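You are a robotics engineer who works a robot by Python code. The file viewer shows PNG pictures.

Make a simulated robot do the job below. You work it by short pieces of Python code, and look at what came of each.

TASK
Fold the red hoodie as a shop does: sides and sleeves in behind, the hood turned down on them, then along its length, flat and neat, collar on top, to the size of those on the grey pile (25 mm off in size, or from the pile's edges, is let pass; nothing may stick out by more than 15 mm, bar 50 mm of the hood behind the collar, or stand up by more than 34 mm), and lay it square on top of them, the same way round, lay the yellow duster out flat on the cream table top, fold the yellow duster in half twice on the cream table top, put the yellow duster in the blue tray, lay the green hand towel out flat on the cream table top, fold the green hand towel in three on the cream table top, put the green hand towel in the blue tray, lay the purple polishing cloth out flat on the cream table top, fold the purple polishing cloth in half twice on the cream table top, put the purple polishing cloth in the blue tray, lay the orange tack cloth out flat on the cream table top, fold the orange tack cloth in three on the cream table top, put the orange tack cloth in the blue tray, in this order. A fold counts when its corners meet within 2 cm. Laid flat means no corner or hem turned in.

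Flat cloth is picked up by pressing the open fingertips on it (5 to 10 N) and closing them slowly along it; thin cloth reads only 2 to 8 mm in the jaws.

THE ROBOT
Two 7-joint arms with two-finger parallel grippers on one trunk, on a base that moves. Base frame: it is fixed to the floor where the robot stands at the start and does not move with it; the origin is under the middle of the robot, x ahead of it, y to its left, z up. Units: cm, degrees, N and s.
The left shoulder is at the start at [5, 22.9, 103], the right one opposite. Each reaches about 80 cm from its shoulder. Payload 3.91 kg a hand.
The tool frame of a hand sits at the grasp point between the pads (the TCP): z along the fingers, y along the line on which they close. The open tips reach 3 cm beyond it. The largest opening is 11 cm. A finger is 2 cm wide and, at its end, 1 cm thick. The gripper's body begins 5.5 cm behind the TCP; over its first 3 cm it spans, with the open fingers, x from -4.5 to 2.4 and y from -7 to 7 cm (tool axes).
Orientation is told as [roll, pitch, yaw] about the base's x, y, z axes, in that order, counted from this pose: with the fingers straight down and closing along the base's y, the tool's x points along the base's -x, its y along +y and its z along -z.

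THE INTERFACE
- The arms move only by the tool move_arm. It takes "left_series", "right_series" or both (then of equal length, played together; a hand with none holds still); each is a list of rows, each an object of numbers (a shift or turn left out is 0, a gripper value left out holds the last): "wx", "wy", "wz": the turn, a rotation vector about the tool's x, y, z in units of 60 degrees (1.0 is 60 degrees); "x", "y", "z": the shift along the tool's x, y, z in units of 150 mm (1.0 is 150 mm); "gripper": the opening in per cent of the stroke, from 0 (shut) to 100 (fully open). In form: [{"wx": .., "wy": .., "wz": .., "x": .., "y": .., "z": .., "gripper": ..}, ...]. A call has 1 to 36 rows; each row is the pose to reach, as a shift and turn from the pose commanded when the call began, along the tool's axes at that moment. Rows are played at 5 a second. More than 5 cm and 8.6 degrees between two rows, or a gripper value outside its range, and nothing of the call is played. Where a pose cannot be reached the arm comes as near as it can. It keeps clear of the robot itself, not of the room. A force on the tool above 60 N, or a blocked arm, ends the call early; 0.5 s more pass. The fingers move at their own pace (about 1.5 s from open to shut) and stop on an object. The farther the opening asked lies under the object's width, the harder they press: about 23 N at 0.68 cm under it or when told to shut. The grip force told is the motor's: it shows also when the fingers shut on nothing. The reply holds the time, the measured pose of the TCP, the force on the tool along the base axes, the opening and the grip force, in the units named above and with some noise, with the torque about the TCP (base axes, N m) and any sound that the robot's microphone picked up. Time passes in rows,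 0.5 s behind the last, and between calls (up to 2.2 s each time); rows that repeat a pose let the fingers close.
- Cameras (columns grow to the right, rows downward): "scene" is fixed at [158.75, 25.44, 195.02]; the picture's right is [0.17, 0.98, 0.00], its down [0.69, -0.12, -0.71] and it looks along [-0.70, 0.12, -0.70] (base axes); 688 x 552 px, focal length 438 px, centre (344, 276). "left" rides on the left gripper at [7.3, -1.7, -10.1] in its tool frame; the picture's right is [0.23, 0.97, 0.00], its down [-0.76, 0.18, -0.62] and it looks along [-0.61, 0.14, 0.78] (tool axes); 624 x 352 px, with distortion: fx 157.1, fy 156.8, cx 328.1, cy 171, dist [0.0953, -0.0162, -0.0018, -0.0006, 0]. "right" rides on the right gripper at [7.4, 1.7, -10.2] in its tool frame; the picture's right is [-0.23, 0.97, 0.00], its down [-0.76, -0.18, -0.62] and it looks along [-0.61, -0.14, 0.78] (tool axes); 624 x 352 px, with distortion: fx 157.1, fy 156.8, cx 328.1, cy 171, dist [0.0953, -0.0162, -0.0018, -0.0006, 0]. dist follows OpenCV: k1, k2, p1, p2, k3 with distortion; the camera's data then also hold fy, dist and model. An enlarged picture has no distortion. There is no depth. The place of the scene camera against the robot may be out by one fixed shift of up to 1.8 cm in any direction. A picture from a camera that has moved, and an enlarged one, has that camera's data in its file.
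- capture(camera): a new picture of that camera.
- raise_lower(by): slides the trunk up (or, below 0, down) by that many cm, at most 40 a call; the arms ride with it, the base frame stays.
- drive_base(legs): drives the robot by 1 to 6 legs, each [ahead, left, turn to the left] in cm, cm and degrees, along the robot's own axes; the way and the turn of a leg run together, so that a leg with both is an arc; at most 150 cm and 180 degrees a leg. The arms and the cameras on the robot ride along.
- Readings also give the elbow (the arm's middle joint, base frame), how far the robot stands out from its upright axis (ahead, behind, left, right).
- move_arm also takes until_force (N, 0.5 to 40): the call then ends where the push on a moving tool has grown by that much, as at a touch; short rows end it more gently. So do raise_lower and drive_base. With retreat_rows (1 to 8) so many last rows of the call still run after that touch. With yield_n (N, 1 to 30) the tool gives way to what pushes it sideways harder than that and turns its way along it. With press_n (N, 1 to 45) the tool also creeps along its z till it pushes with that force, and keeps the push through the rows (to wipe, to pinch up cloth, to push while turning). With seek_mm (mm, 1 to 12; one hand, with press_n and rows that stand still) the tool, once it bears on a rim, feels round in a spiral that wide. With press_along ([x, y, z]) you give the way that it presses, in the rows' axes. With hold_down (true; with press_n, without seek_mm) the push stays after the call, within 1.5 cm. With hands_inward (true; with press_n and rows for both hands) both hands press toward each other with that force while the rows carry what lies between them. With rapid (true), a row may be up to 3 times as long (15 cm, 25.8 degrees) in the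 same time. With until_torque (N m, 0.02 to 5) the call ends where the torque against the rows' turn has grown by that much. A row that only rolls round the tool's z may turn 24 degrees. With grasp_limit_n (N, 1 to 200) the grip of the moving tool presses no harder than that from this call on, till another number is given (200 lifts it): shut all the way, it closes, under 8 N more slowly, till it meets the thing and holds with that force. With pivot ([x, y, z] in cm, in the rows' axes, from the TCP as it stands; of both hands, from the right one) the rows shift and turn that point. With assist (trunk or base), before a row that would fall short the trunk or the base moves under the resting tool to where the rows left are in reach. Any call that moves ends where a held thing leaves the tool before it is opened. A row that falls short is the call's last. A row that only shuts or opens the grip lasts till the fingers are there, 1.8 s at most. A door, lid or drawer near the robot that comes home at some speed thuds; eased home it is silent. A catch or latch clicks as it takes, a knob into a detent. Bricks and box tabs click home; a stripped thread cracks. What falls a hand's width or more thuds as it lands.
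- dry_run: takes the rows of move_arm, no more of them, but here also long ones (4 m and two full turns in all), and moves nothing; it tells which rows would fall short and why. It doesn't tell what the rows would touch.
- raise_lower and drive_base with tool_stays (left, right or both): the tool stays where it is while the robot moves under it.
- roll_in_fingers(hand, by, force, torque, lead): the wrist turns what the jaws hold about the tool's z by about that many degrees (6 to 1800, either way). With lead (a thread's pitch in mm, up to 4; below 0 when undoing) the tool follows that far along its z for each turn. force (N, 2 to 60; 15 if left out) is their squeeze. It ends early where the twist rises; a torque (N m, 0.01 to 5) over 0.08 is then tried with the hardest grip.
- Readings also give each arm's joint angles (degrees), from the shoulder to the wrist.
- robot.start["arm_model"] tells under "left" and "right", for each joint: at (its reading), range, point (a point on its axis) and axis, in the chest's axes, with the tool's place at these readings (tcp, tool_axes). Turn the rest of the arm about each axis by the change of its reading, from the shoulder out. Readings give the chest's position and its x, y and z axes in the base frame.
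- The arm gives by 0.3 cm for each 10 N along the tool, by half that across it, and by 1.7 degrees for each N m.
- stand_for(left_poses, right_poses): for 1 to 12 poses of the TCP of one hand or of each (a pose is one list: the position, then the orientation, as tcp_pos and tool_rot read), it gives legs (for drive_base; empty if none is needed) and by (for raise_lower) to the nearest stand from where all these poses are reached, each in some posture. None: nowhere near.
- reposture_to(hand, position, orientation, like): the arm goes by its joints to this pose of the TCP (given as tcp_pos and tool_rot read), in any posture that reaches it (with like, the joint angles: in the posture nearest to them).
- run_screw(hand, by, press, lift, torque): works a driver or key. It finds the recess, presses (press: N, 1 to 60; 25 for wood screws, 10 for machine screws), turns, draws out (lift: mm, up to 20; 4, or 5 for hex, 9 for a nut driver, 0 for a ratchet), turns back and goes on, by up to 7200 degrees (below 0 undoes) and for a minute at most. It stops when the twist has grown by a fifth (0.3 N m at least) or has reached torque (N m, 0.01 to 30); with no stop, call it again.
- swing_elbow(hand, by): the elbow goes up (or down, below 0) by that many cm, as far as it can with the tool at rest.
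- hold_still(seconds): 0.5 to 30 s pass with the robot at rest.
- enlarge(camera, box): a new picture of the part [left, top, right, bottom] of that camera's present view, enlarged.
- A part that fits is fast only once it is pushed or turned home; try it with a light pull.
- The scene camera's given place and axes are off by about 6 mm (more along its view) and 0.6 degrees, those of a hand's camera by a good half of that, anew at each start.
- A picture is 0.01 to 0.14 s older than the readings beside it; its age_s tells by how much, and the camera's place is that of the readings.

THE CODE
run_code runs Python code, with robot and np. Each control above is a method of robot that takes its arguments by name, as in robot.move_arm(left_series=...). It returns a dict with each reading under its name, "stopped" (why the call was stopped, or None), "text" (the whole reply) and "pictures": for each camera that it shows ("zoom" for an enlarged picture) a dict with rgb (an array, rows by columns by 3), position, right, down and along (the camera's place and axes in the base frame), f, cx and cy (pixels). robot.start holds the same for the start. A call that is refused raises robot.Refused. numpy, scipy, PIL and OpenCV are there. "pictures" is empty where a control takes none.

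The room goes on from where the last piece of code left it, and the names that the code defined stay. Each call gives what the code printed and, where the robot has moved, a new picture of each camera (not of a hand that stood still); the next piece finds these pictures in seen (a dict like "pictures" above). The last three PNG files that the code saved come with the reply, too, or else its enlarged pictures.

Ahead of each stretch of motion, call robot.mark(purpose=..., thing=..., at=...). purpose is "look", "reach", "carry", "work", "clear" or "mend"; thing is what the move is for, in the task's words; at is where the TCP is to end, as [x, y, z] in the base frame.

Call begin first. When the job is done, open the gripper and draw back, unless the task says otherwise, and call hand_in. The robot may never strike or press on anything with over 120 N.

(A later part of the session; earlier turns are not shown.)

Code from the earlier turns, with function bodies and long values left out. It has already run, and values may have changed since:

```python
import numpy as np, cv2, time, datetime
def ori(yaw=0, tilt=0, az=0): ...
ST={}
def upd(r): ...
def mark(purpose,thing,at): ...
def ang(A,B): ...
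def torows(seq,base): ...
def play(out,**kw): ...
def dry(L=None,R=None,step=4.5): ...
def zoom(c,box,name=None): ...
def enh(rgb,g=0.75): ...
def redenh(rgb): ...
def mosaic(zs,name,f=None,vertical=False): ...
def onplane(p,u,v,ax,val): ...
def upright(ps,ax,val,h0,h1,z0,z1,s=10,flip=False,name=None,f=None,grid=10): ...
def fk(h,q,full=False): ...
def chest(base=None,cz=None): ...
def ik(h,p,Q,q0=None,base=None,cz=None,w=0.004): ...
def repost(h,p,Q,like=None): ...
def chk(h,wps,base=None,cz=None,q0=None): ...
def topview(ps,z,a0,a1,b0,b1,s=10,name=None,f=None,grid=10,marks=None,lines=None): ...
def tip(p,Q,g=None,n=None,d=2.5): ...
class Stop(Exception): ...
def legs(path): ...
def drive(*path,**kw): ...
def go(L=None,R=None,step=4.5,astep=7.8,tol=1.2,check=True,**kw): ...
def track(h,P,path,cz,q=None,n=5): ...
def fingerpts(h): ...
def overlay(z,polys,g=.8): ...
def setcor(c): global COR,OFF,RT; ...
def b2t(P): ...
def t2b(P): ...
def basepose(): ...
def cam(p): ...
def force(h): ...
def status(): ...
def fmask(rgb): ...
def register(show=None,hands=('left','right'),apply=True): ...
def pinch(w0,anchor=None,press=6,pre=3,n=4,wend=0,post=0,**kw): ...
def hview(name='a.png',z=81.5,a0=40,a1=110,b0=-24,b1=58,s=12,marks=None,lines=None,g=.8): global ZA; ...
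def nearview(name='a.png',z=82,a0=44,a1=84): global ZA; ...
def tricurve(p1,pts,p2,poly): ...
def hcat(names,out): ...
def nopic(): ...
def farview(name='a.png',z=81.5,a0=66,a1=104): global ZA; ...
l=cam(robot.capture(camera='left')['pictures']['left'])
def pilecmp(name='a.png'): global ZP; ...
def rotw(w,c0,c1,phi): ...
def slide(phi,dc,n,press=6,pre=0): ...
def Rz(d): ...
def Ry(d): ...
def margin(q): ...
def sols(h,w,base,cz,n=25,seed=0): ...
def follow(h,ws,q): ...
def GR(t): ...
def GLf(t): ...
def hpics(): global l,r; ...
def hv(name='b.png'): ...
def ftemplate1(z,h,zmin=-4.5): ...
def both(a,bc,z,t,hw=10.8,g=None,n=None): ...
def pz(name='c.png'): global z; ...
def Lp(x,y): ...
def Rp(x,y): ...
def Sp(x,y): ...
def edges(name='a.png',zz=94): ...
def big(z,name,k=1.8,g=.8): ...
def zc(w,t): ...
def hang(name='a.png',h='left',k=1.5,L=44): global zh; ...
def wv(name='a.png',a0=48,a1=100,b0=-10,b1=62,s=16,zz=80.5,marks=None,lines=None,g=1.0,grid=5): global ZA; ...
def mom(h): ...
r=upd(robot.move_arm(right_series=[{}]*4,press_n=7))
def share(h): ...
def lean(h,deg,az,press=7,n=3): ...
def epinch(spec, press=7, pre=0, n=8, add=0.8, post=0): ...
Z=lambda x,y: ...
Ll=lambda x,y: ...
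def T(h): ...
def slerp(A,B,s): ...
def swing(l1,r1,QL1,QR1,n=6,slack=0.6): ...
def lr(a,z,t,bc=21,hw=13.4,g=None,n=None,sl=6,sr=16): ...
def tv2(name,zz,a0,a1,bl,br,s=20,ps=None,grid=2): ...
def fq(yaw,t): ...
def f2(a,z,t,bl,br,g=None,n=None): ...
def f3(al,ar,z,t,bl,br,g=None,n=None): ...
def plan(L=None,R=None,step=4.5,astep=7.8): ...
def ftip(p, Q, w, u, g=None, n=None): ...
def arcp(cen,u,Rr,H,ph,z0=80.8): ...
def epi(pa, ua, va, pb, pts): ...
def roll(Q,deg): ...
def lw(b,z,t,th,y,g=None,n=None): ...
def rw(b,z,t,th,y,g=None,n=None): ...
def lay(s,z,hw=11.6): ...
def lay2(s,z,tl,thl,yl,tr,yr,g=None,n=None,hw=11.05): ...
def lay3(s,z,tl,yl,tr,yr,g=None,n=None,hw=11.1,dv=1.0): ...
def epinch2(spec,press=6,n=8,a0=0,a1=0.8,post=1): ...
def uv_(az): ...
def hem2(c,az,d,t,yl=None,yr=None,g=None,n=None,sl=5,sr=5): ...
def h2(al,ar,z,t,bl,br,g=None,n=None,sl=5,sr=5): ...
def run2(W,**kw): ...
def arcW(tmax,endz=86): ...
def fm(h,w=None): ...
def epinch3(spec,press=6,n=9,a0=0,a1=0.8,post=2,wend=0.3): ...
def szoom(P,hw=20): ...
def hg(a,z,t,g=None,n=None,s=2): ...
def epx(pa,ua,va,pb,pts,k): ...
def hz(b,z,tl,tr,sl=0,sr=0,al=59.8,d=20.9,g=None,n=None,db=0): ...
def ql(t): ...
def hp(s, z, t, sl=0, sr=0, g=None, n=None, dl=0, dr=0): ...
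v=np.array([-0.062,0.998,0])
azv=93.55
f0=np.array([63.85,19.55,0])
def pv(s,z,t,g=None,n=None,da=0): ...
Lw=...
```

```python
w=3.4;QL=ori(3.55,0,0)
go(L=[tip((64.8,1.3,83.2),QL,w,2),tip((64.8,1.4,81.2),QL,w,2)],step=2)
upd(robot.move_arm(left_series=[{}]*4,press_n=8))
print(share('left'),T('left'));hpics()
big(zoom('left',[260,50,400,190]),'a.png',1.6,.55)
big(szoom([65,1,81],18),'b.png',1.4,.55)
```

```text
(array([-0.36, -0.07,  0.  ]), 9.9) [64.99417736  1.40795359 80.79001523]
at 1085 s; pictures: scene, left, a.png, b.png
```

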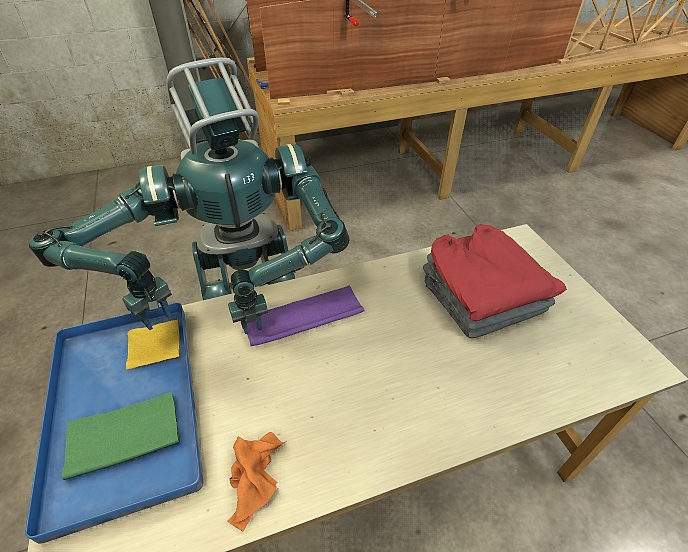

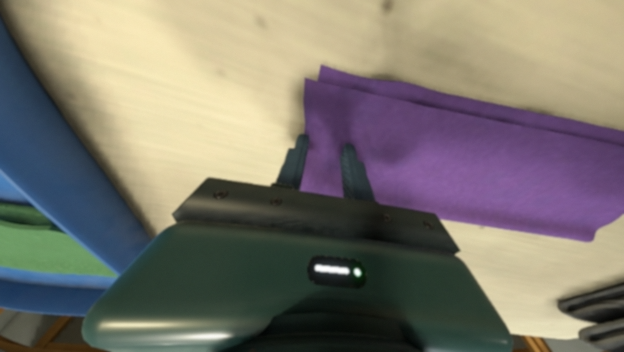

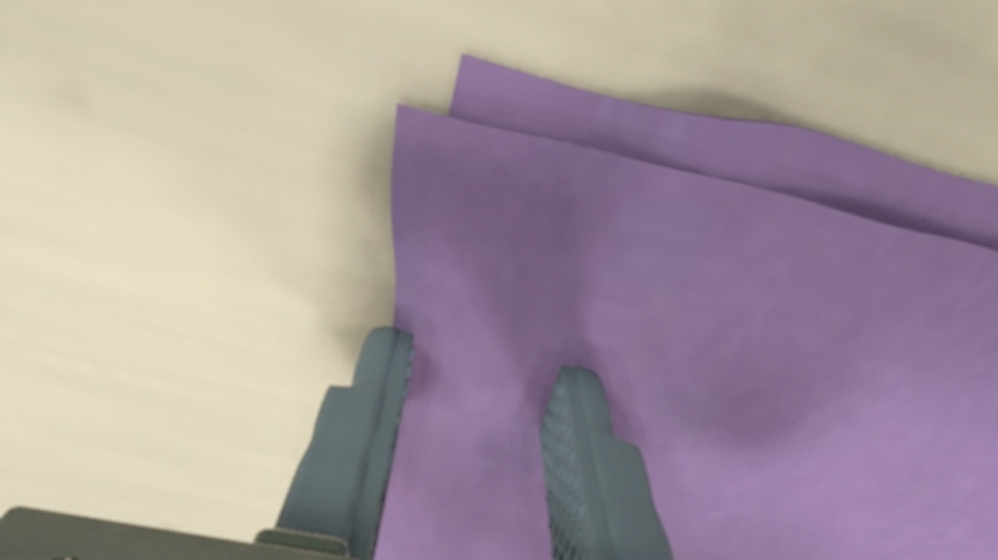

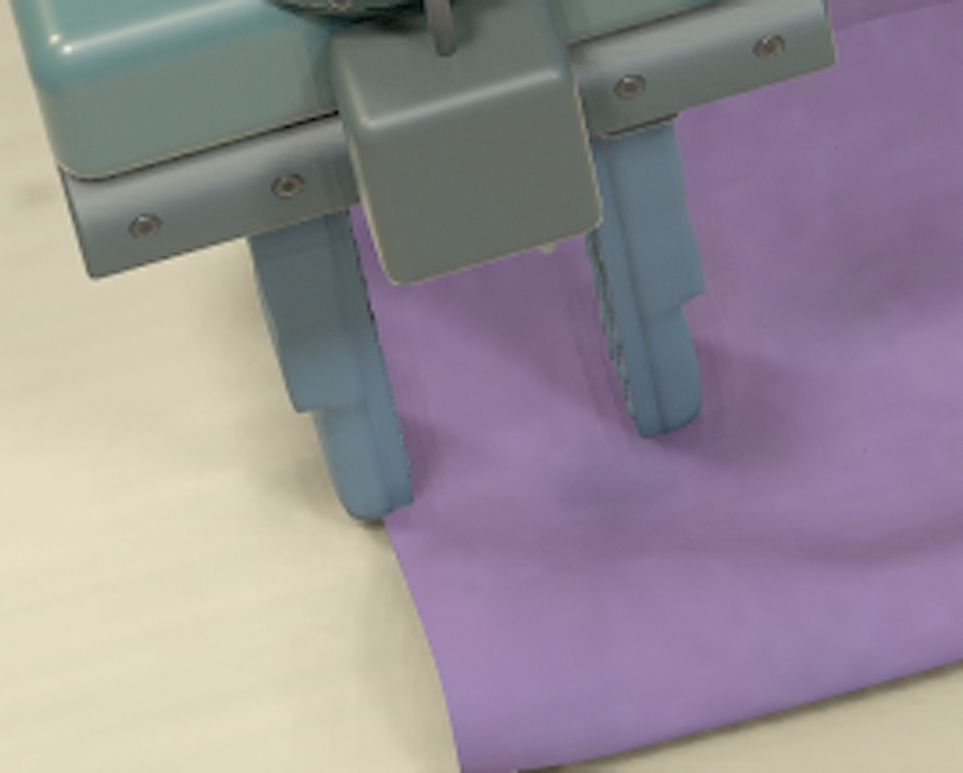

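```python
go(L=[tip((64.9,1.45,81.7),QL,w,1),tip((64.85,2.15,81.7),QL,w,1),tip((64.85,2.15,81.0),QL,w,1)],step=2)
upd(robot.move_arm(left_series=[{}]*4,press_n=8))
sh=share('left');print(sh,T('left'))
if abs(sh[0][1])<1.3:
    epinch3({'left':(w,v)},press=8,n=10,a0=0,a1=0,post=2,wend=0.5)
status();hpics()
big(zoom('left',[260,50,400,190]),'a.png',1.6,.55)
big(szoom([65,3,81],18),'b.png',1.4,.55)
big(zoom('right',[100,10,230,120]),'c.png',1.5,.55)
```

```text
(array([1.07, 0.05, 0.  ]), 5.9) [64.7126049   2.10069562 80.710099  ]
L tip [64.7  3.5 80.7] z [-0. -0. -1.] y [-0.06  1.   -0.  ] w 0.25 F [-0.5 -1.9  8.4] q [83, 12, -108, 101, -101, 72, -85]
R tip [ 65.9 -24.   95.9] z [-0.  0. -1.] y [ 0.51 -0.86 -0.  ] w 4.97 F [-0.8 -0.5 -0.1] q [78, 68, -74, 122, -91, 97, 23]
base [27.9  4.6  0.2] chest 116.16 t 1089.0 | 13:39
at 1089 s; pictures: scene, left, a.png, b.png, c.png
```

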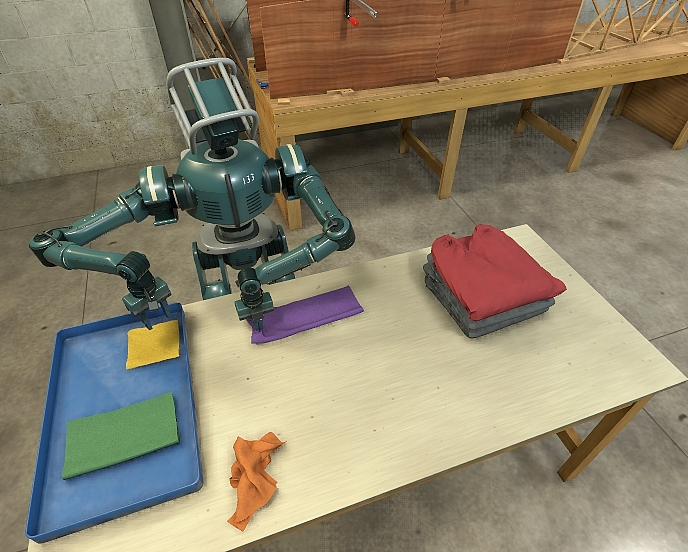

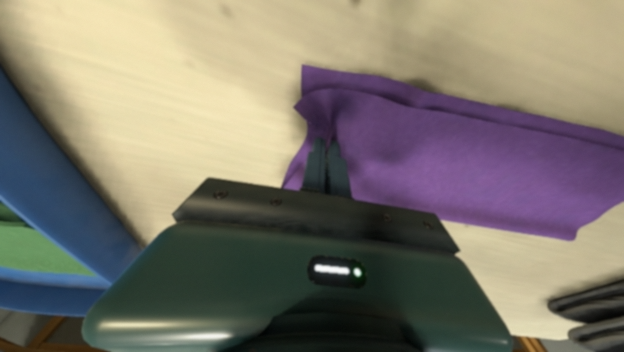

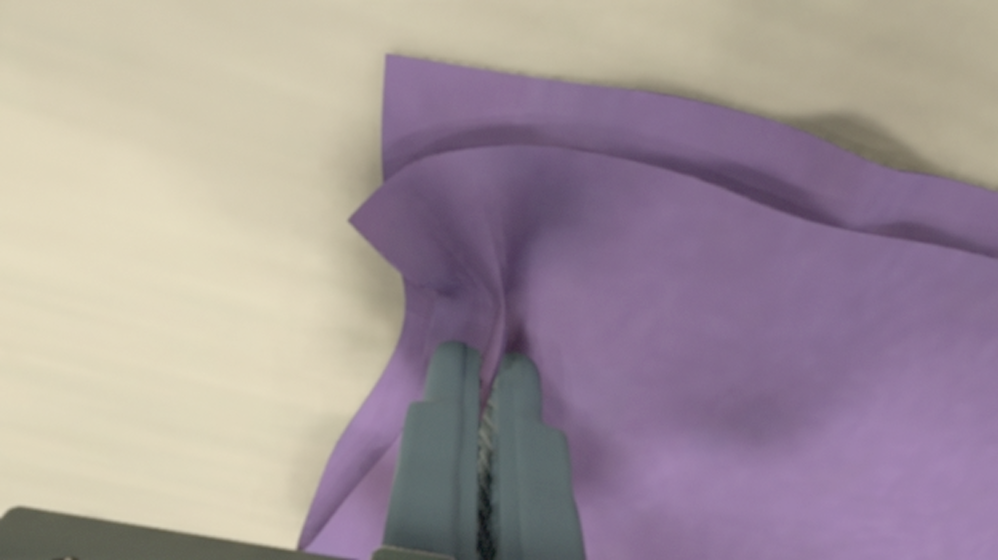

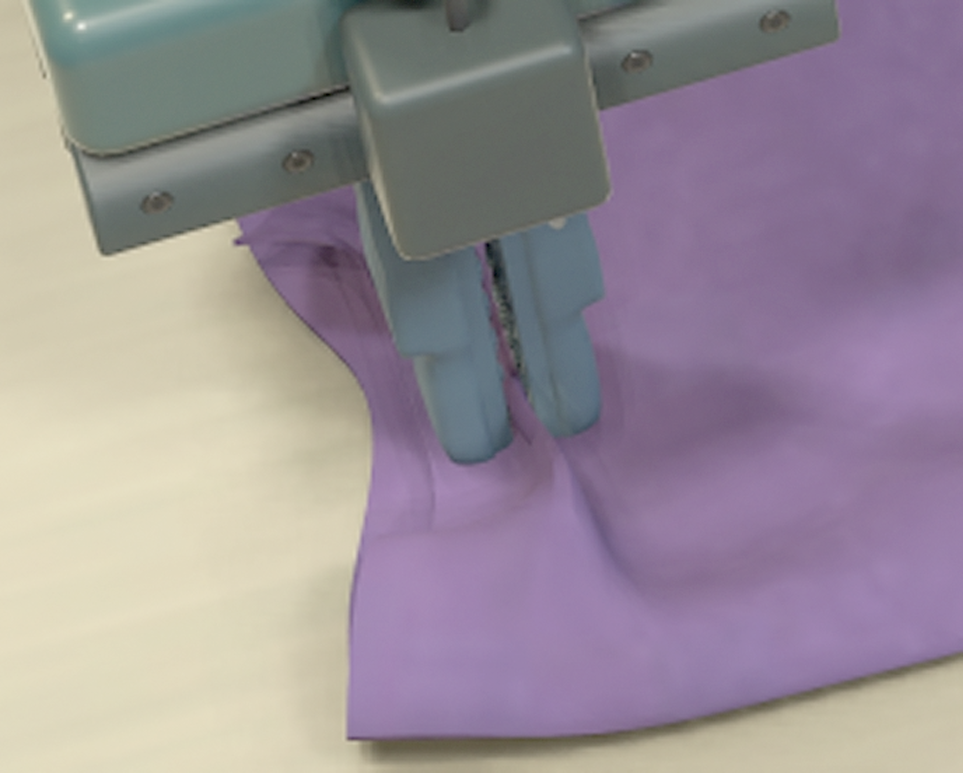

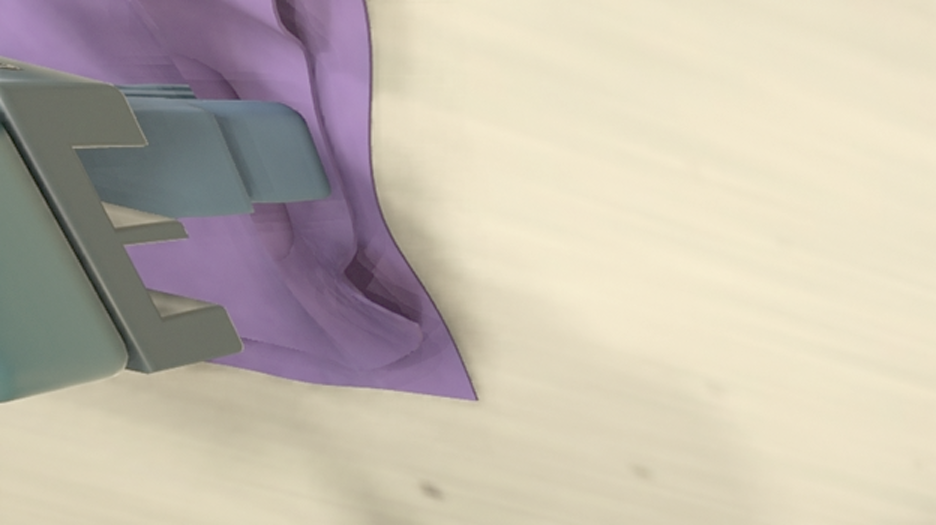

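```python
go(L=[tip((64.7,3.7,83.3),QL,None,2)],step=1.5)
status();hpics()
big(zoom('left',[260,50,400,190]),'a.png',1.6,.55)
big(szoom([65,3,81],18),'b.png',1.4,.55)
big(zoom('right',[100,10,230,120]),'c.png',1.5,.55)
```

```text
L tip [64.7  3.9 82.9] z [-0.  0. -1.] y [-0.06  1.    0.  ] w 0.25 F [0.3 0.1 0. ] q [86, 14, -107, 103, -98, 74, -85]
R tip [ 65.9 -24.   95.9] z [-0.  0. -1.] y [ 0.51 -0.86 -0.  ] w 4.97 F [-1.2 -0.1  0.6] q [78, 68, -74, 122, -91, 97, 23]
base [27.9  4.6  0.2] chest 116.15 t 1089.9 | 13:40
at 1090 s; pictures: scene, left, a.png, b.png, c.png
```

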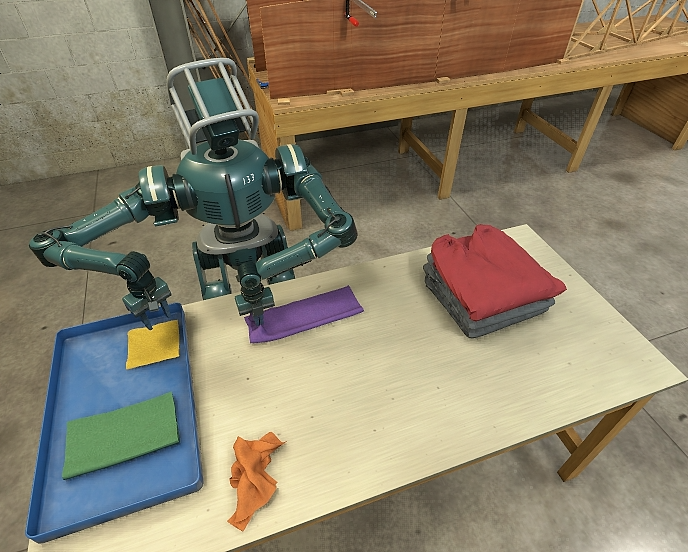

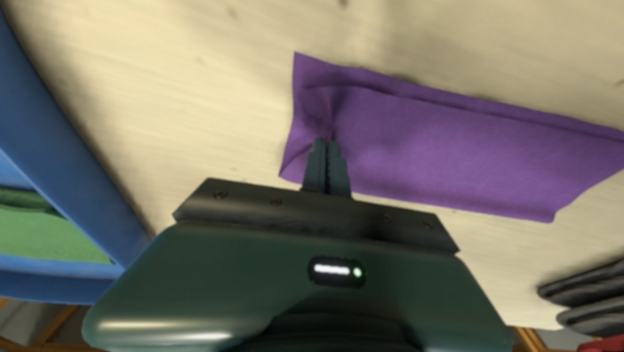

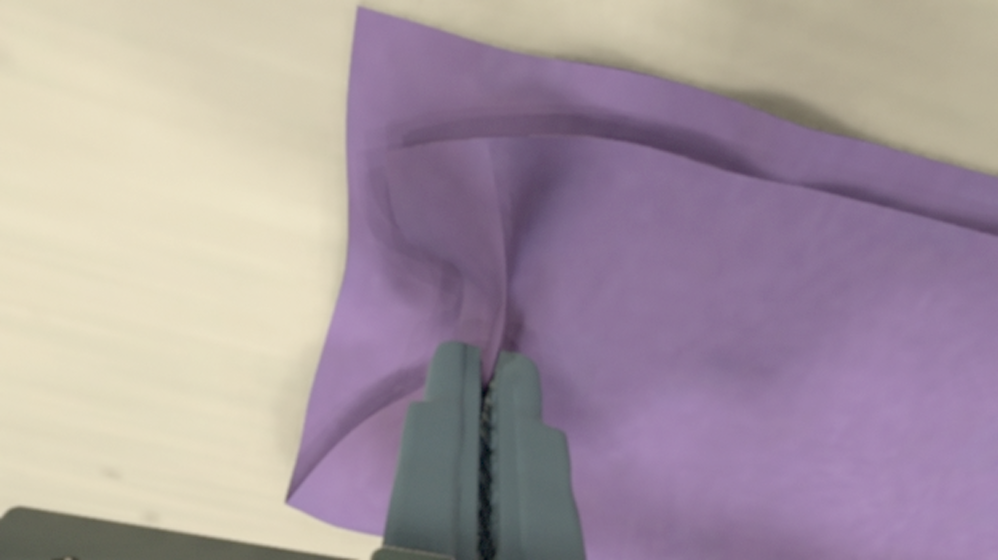

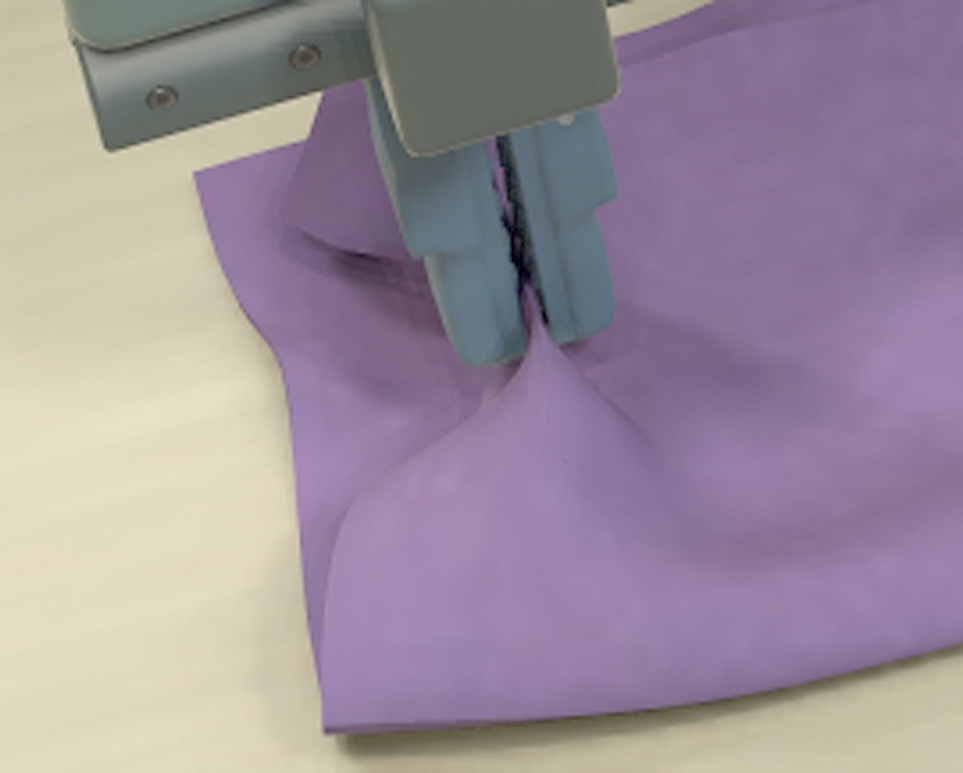

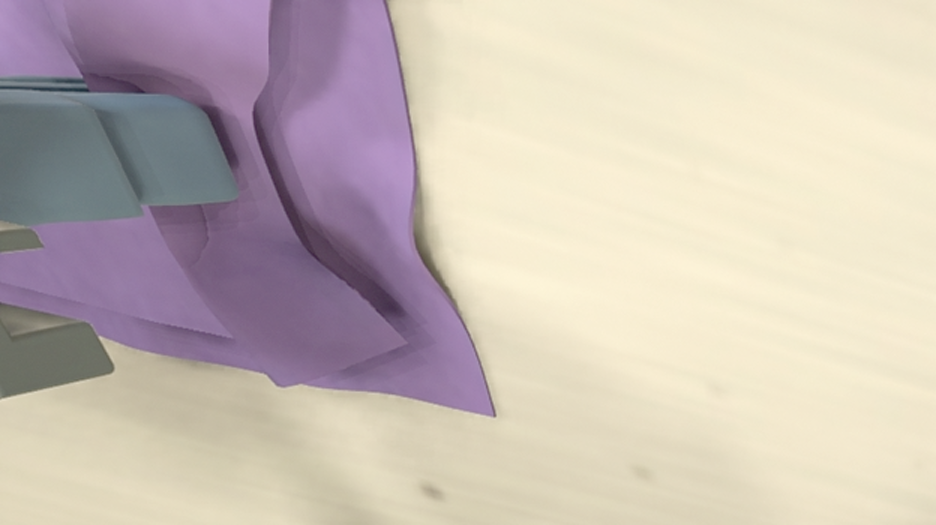

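```python
w=6.3;QL=ori(3.55,1.7,azv)
go(L=[tip((64.7,3.4,81.6),ori(3.55,0,0),None,2),tip((64.75,2.7,81.6),QL,1.8,2),tip((64.8,1.7,81.6),QL,4,3),tip((64.85,0.7,81.8),QL,w,3)],step=1.5)
status();hpics();print(np.round(fm('left'),1))
topview([l],80.4,54,75,-7,13,s=40,name='a.png',grid=1,f=lambda x:enh(x,.6))
big(szoom([65,2,81],20),'b.png',1.4,.55)
big(zoom('right',[100,10,230,120]),'c.png',1.5,.55)
```

```text
L tip [64.9  0.6 81.9] z [ 0.    0.03 -1.  ] y [-0.07  1.    0.03] w 6.32 F [-0.5 -0.3  0.2] q [84, 6, -107, 96, -98, 75, -84]
R tip [ 65.9 -24.   95.9] z [-0.  0. -1.] y [ 0.51 -0.86 -0.  ] w 4.97 F [-0.2  0.4  0.1] q [78, 68, -74, 122, -91, 97, 23]
base [27.9  4.6  0.2] chest 116.16 t 1092.3 | 13:44
[[65.1 -2.5 81.3]
 [64.7  3.8 81.5]]
at 1092 s; pictures: scene, left, a.png, b.png, c.png
```

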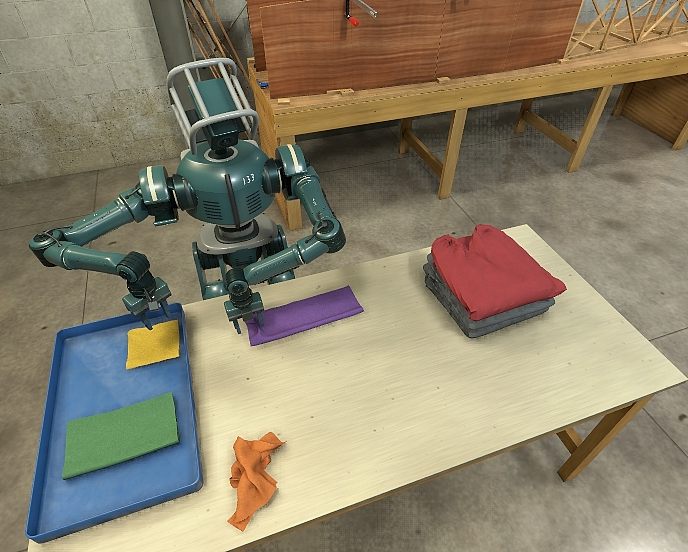

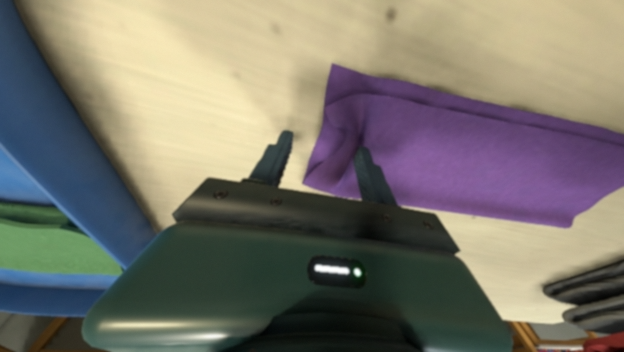

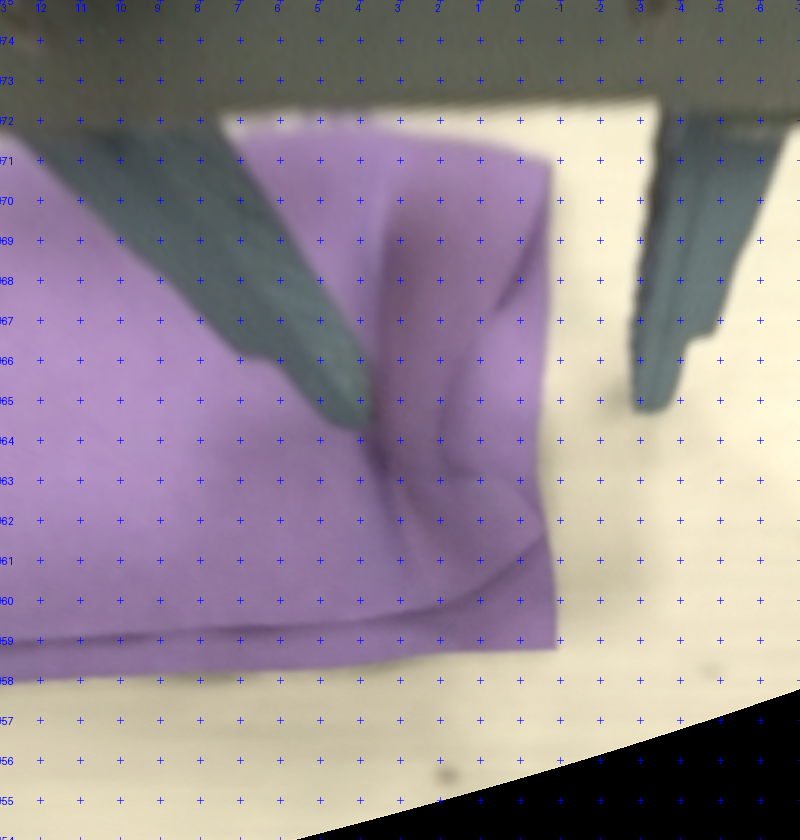

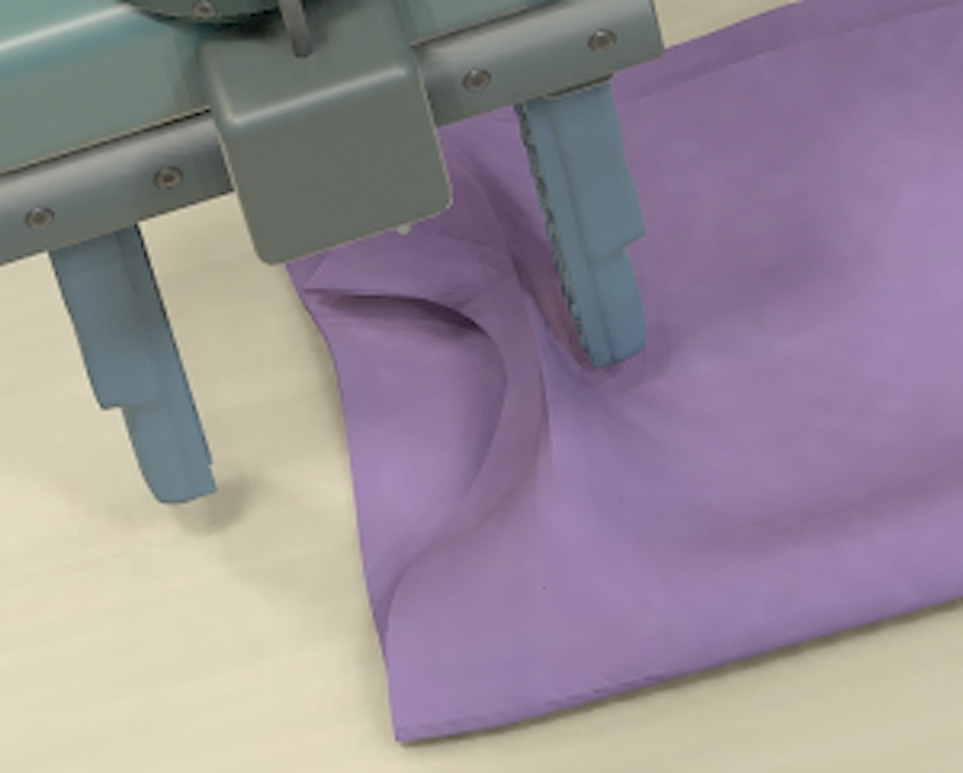

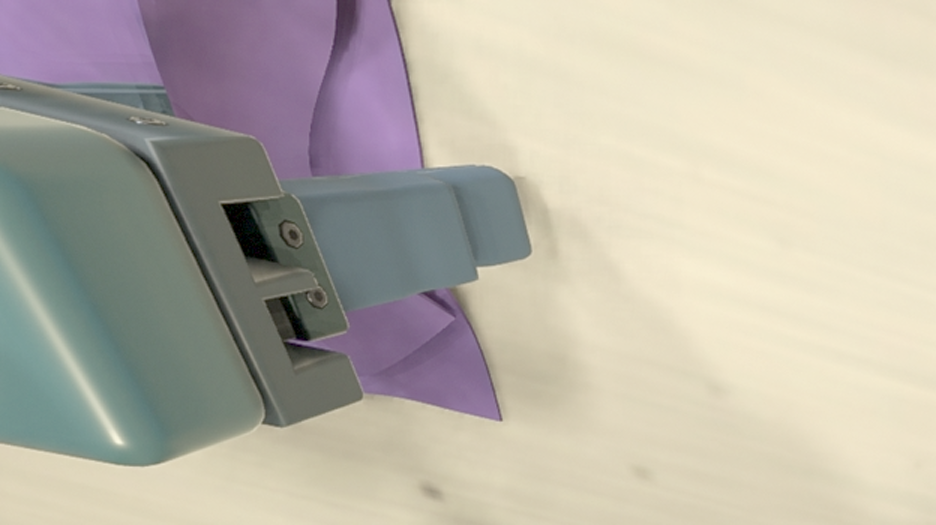

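```python
Q0=ori(3.55,0,0)
go(L=[tip((64.8,2.0,81.8),Q0,3.6,3),tip((64.75,3.5,81.8),Q0,0.6,4),tip((64.75,3.6,81.8),Q0,0,2)],step=1.5)
print(ST['left_width'])
Q1=ori(3.55,-8,azv)
go(L=[tip((64.5,3.4,84.0),Q1,None,2),tip((64.3,2.5,83.8),Q1,None,2)],step=1.5)
hpics();big(szoom([65,2,82],20),'c.png',1.4,.55);status()
```

```text
0.23
L tip [64.4  2.4 83.8] z [ 0.01 -0.14 -0.99] y [-0.06  0.99 -0.14] w 0.24 F [0.2 0.3 0.8] q [84, 17, -104, 107, -101, 68, -85]
R tip [ 65.9 -24.   95.9] z [-0.  0. -1.] y [ 0.51 -0.86 -0.  ] w 4.97 F [0.3 0.2 0.2] q [78, 68, -74, 122, -91, 97, 23]
base [27.9  4.6  0.2] chest 116.16 t 1095.9 | 13:45
at 1096 s; pictures: scene, left, c.png
```

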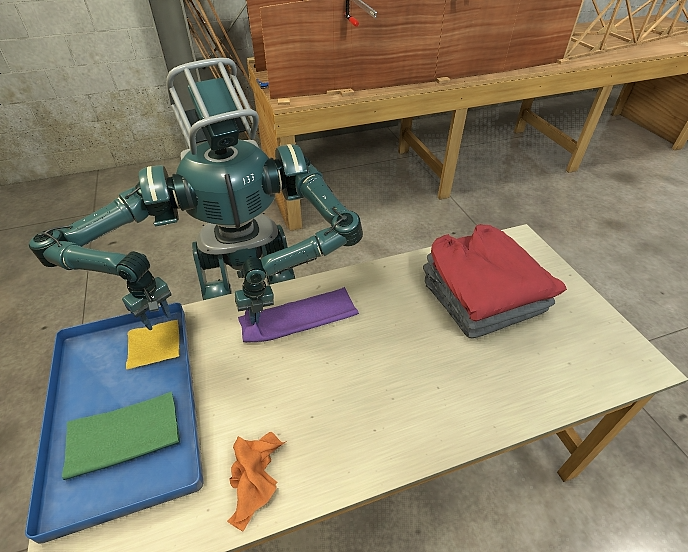

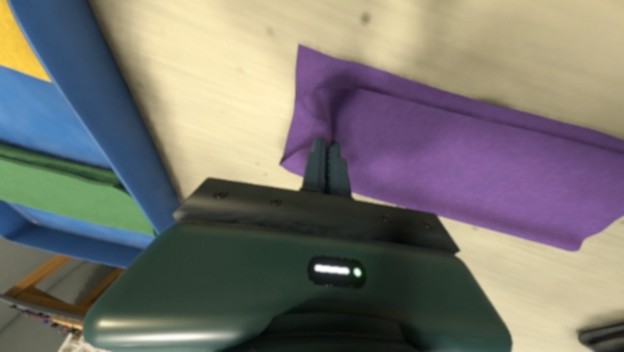

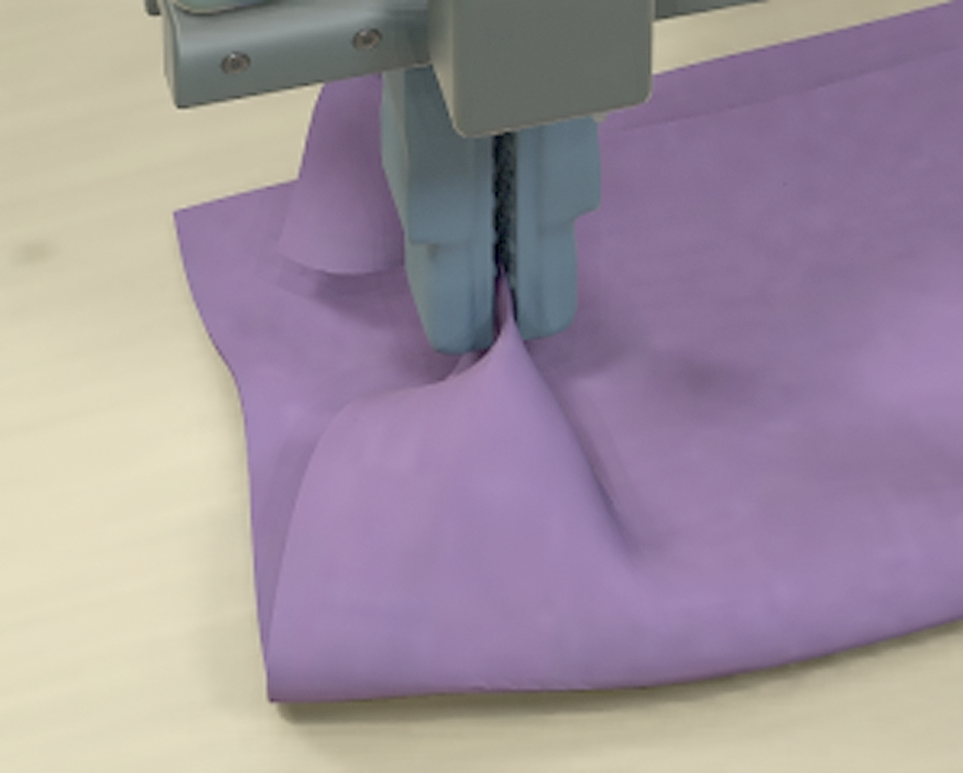

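```python
go(L=[tip((64.4,1.6,83.8),ori(3.55,-4,azv),6.3,2),tip((64.6,-0.5,83.8),ori(3.55,0,azv),6.3,4)],step=1.5)
status();hpics();print(np.round(fm('left'),1))
topview([l],80.4,54,75,-9,11,s=40,name='a.png',grid=1,f=lambda x:enh(x,.6))
big(szoom([65,1,81],20),'b.png',1.4,.55)
wv('c.png',52,78,-8,42,s=20,zz=80.5,g=.6,grid=2)
```

```text
L tip [64.5 -0.4 83.9] z [-0.   -0.01 -1.  ] y [-0.06  1.   -0.01] w 6.21 F [0.6 0.5 0. ] q [85, 6, -105, 98, -97, 76, -84]
R tip [ 65.9 -24.   95.9] z [-0.  0. -1.] y [ 0.51 -0.86 -0.  ] w 4.97 F [ 0.4 -0.4  0.1] q [78, 68, -74, 122, -91, 97, 23]
base [27.9  4.6  0.2] chest 116.05 t 1097.3 | 13:45
[[64.6 -3.5 83.4]
 [64.3  2.7 83.4]]
at 1097 s; pictures: scene, left, a.png, b.png, c.png
```

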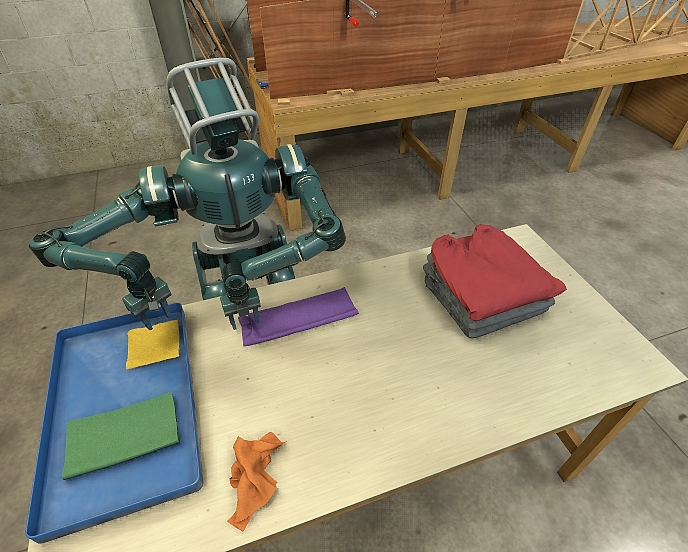

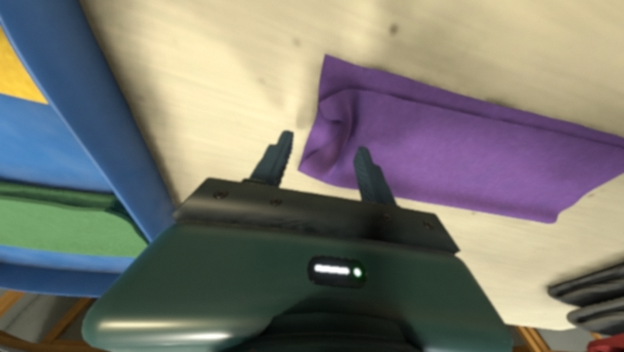

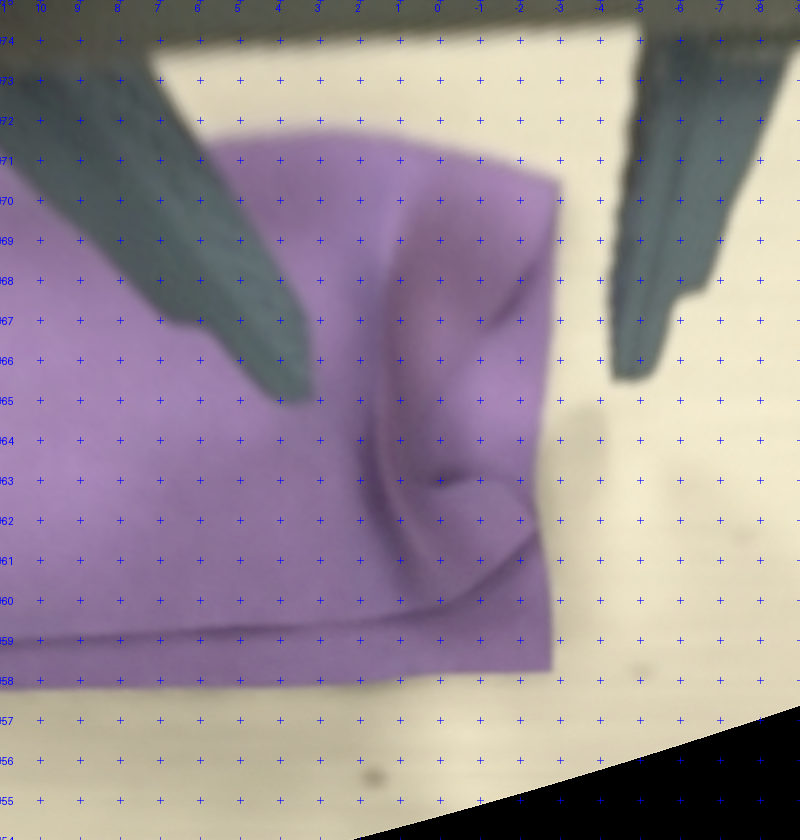

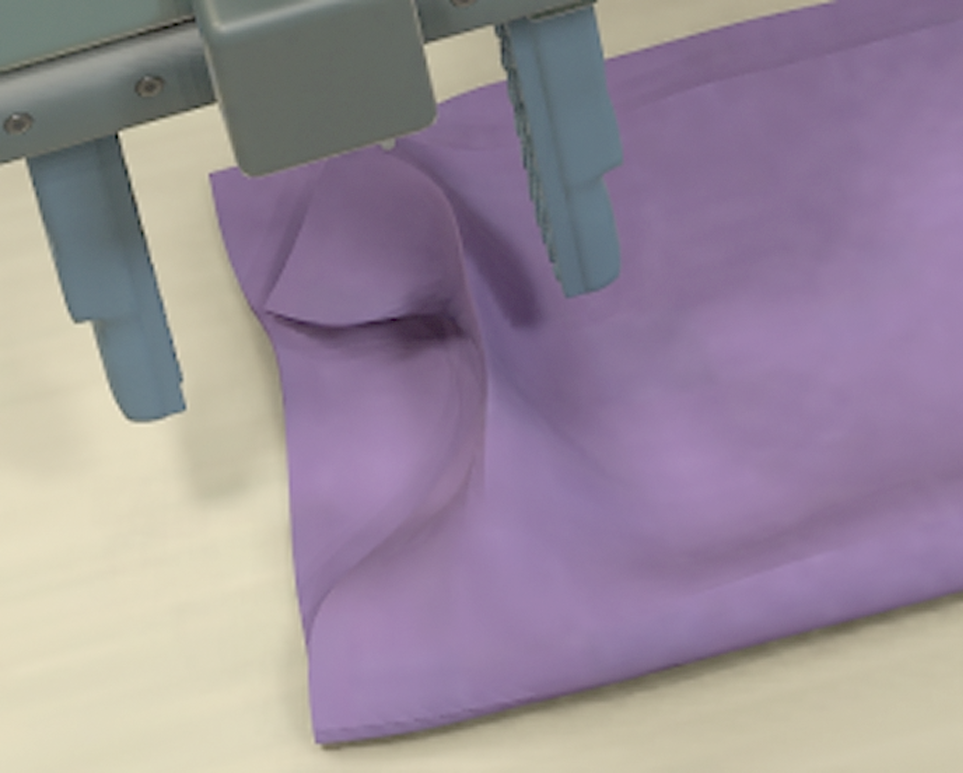

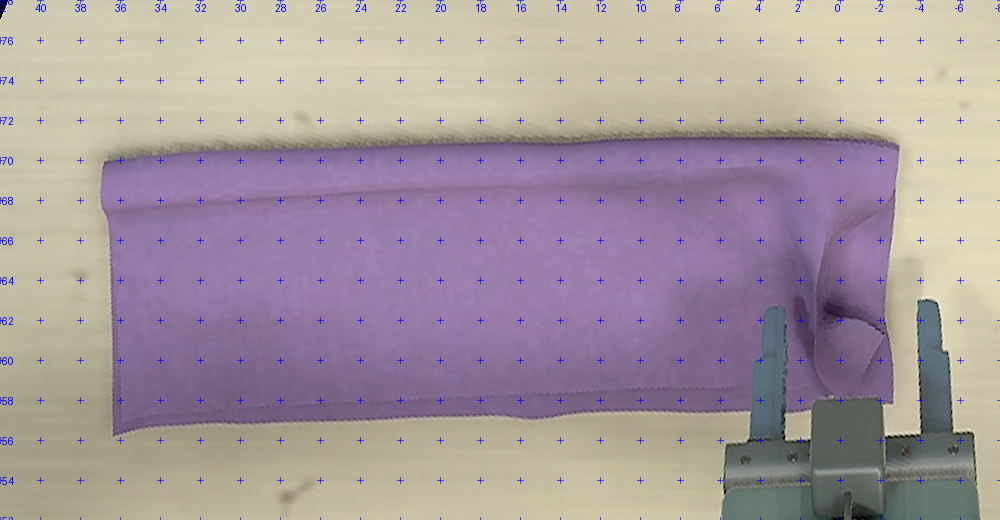

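```python
zr=zoom('right',[110,10,220,110]);big(zr,'a.png',1.8,.5)
zs=szoom([63.5,-0.5,81],11);big(zs,'b.png',1.5,.5)
zl=zoom('left',[290,45,380,185]);big(zl,'c.png',1.8,.5)
```

```text
at 1097 s; pictures: a.png, b.png, c.png
```

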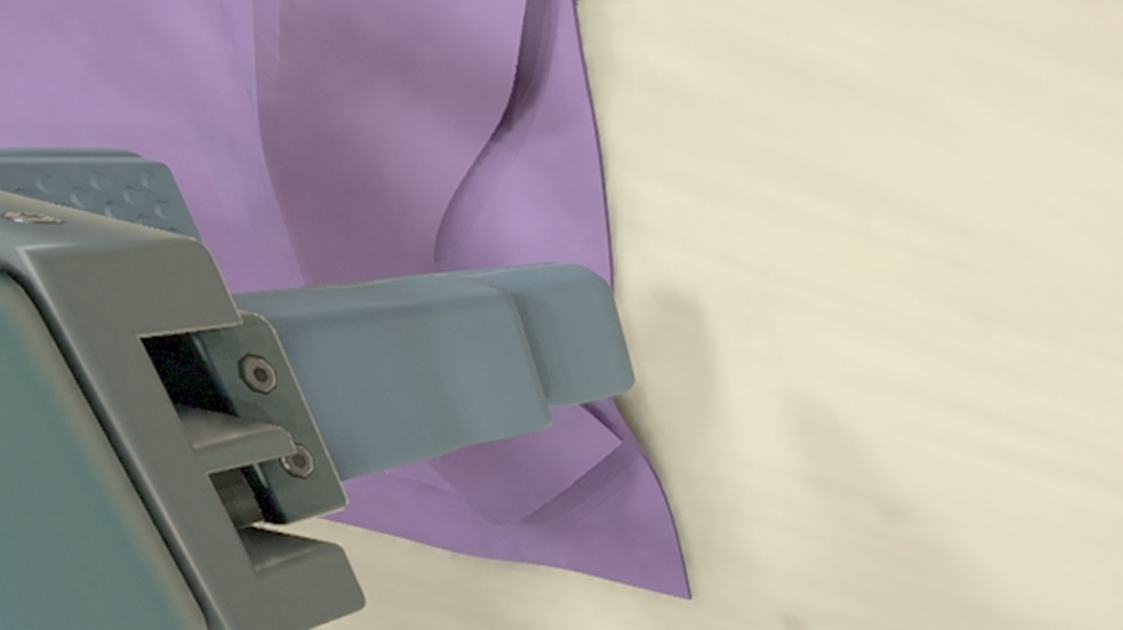

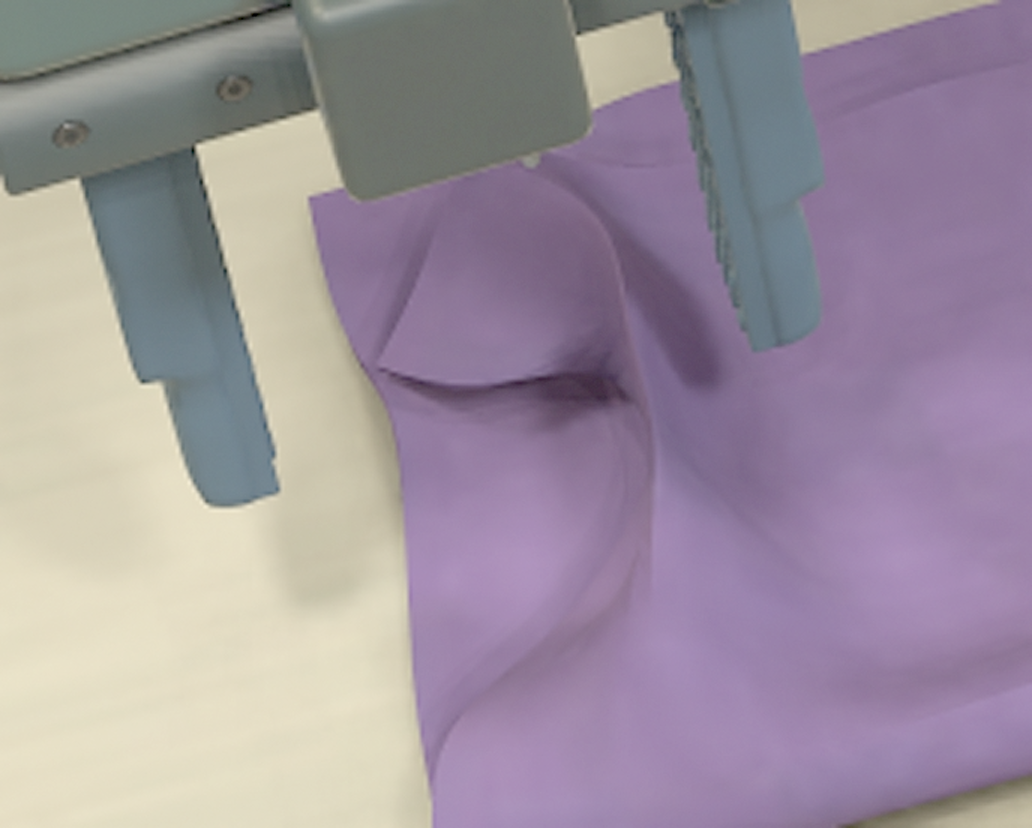

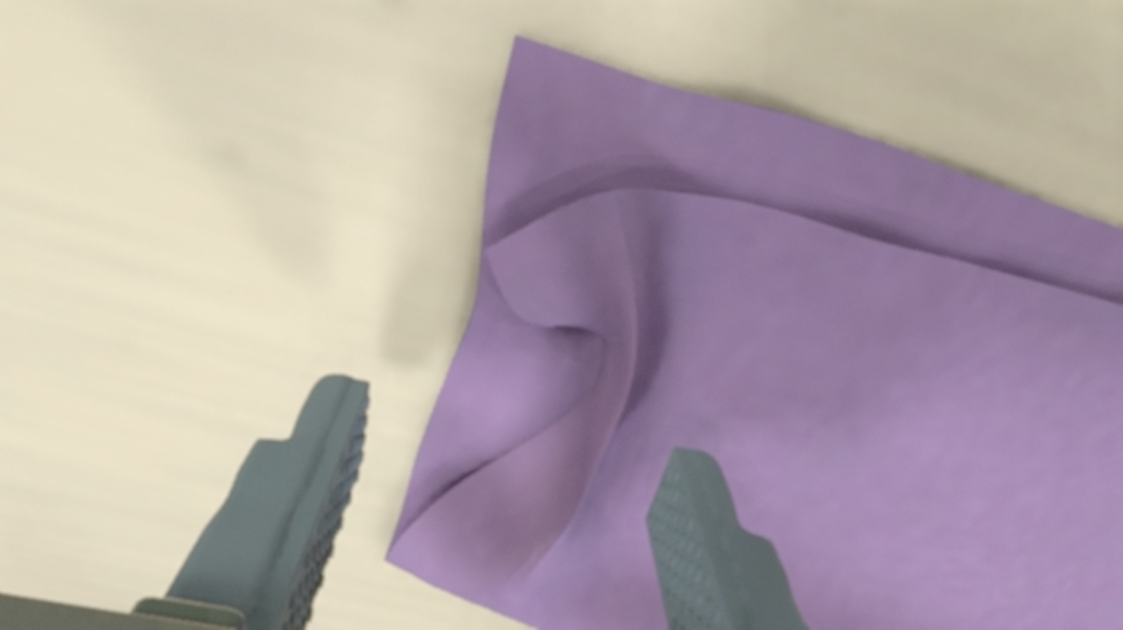

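```python
Q0=ori(3.55,0,0)
go(L=[tip((62,-0.6,84.2),Q0,0.5,5),tip((61.2,-0.7,83),Q0,0.5,1),tip((60.6,-1.1,81.1),Q0,0.5,3)],step=1.5)
status();hpics()
big(zoom('left',[270,45,400,185]),'c.png',1.6,.5)
big(szoom([63.5,-0.5,81],16),'b.png',1.4,.5)
big(zoom('right',[110,10,220,110]),'a.png',1.5,.5)
```

```text
L tip [60.7 -1.  81. ] z [-0.    0.01 -1.  ] y [-0.06  1.    0.01] w 0.51 F [-0.   0.7  0.1] q [82, 4, -108, 101, -102, 74, -77]
R tip [ 65.9 -24.   95.9] z [-0.  0. -1.] y [ 0.51 -0.86 -0.  ] w 4.97 F [-0.2  0.6  0.9] q [78, 68, -74, 122, -91, 97, 23]
base [27.9  4.6  0.2] chest 116.05 t 1099.8 | 13:46
at 1100 s; pictures: scene, left, c.png, b.png, a.png
```

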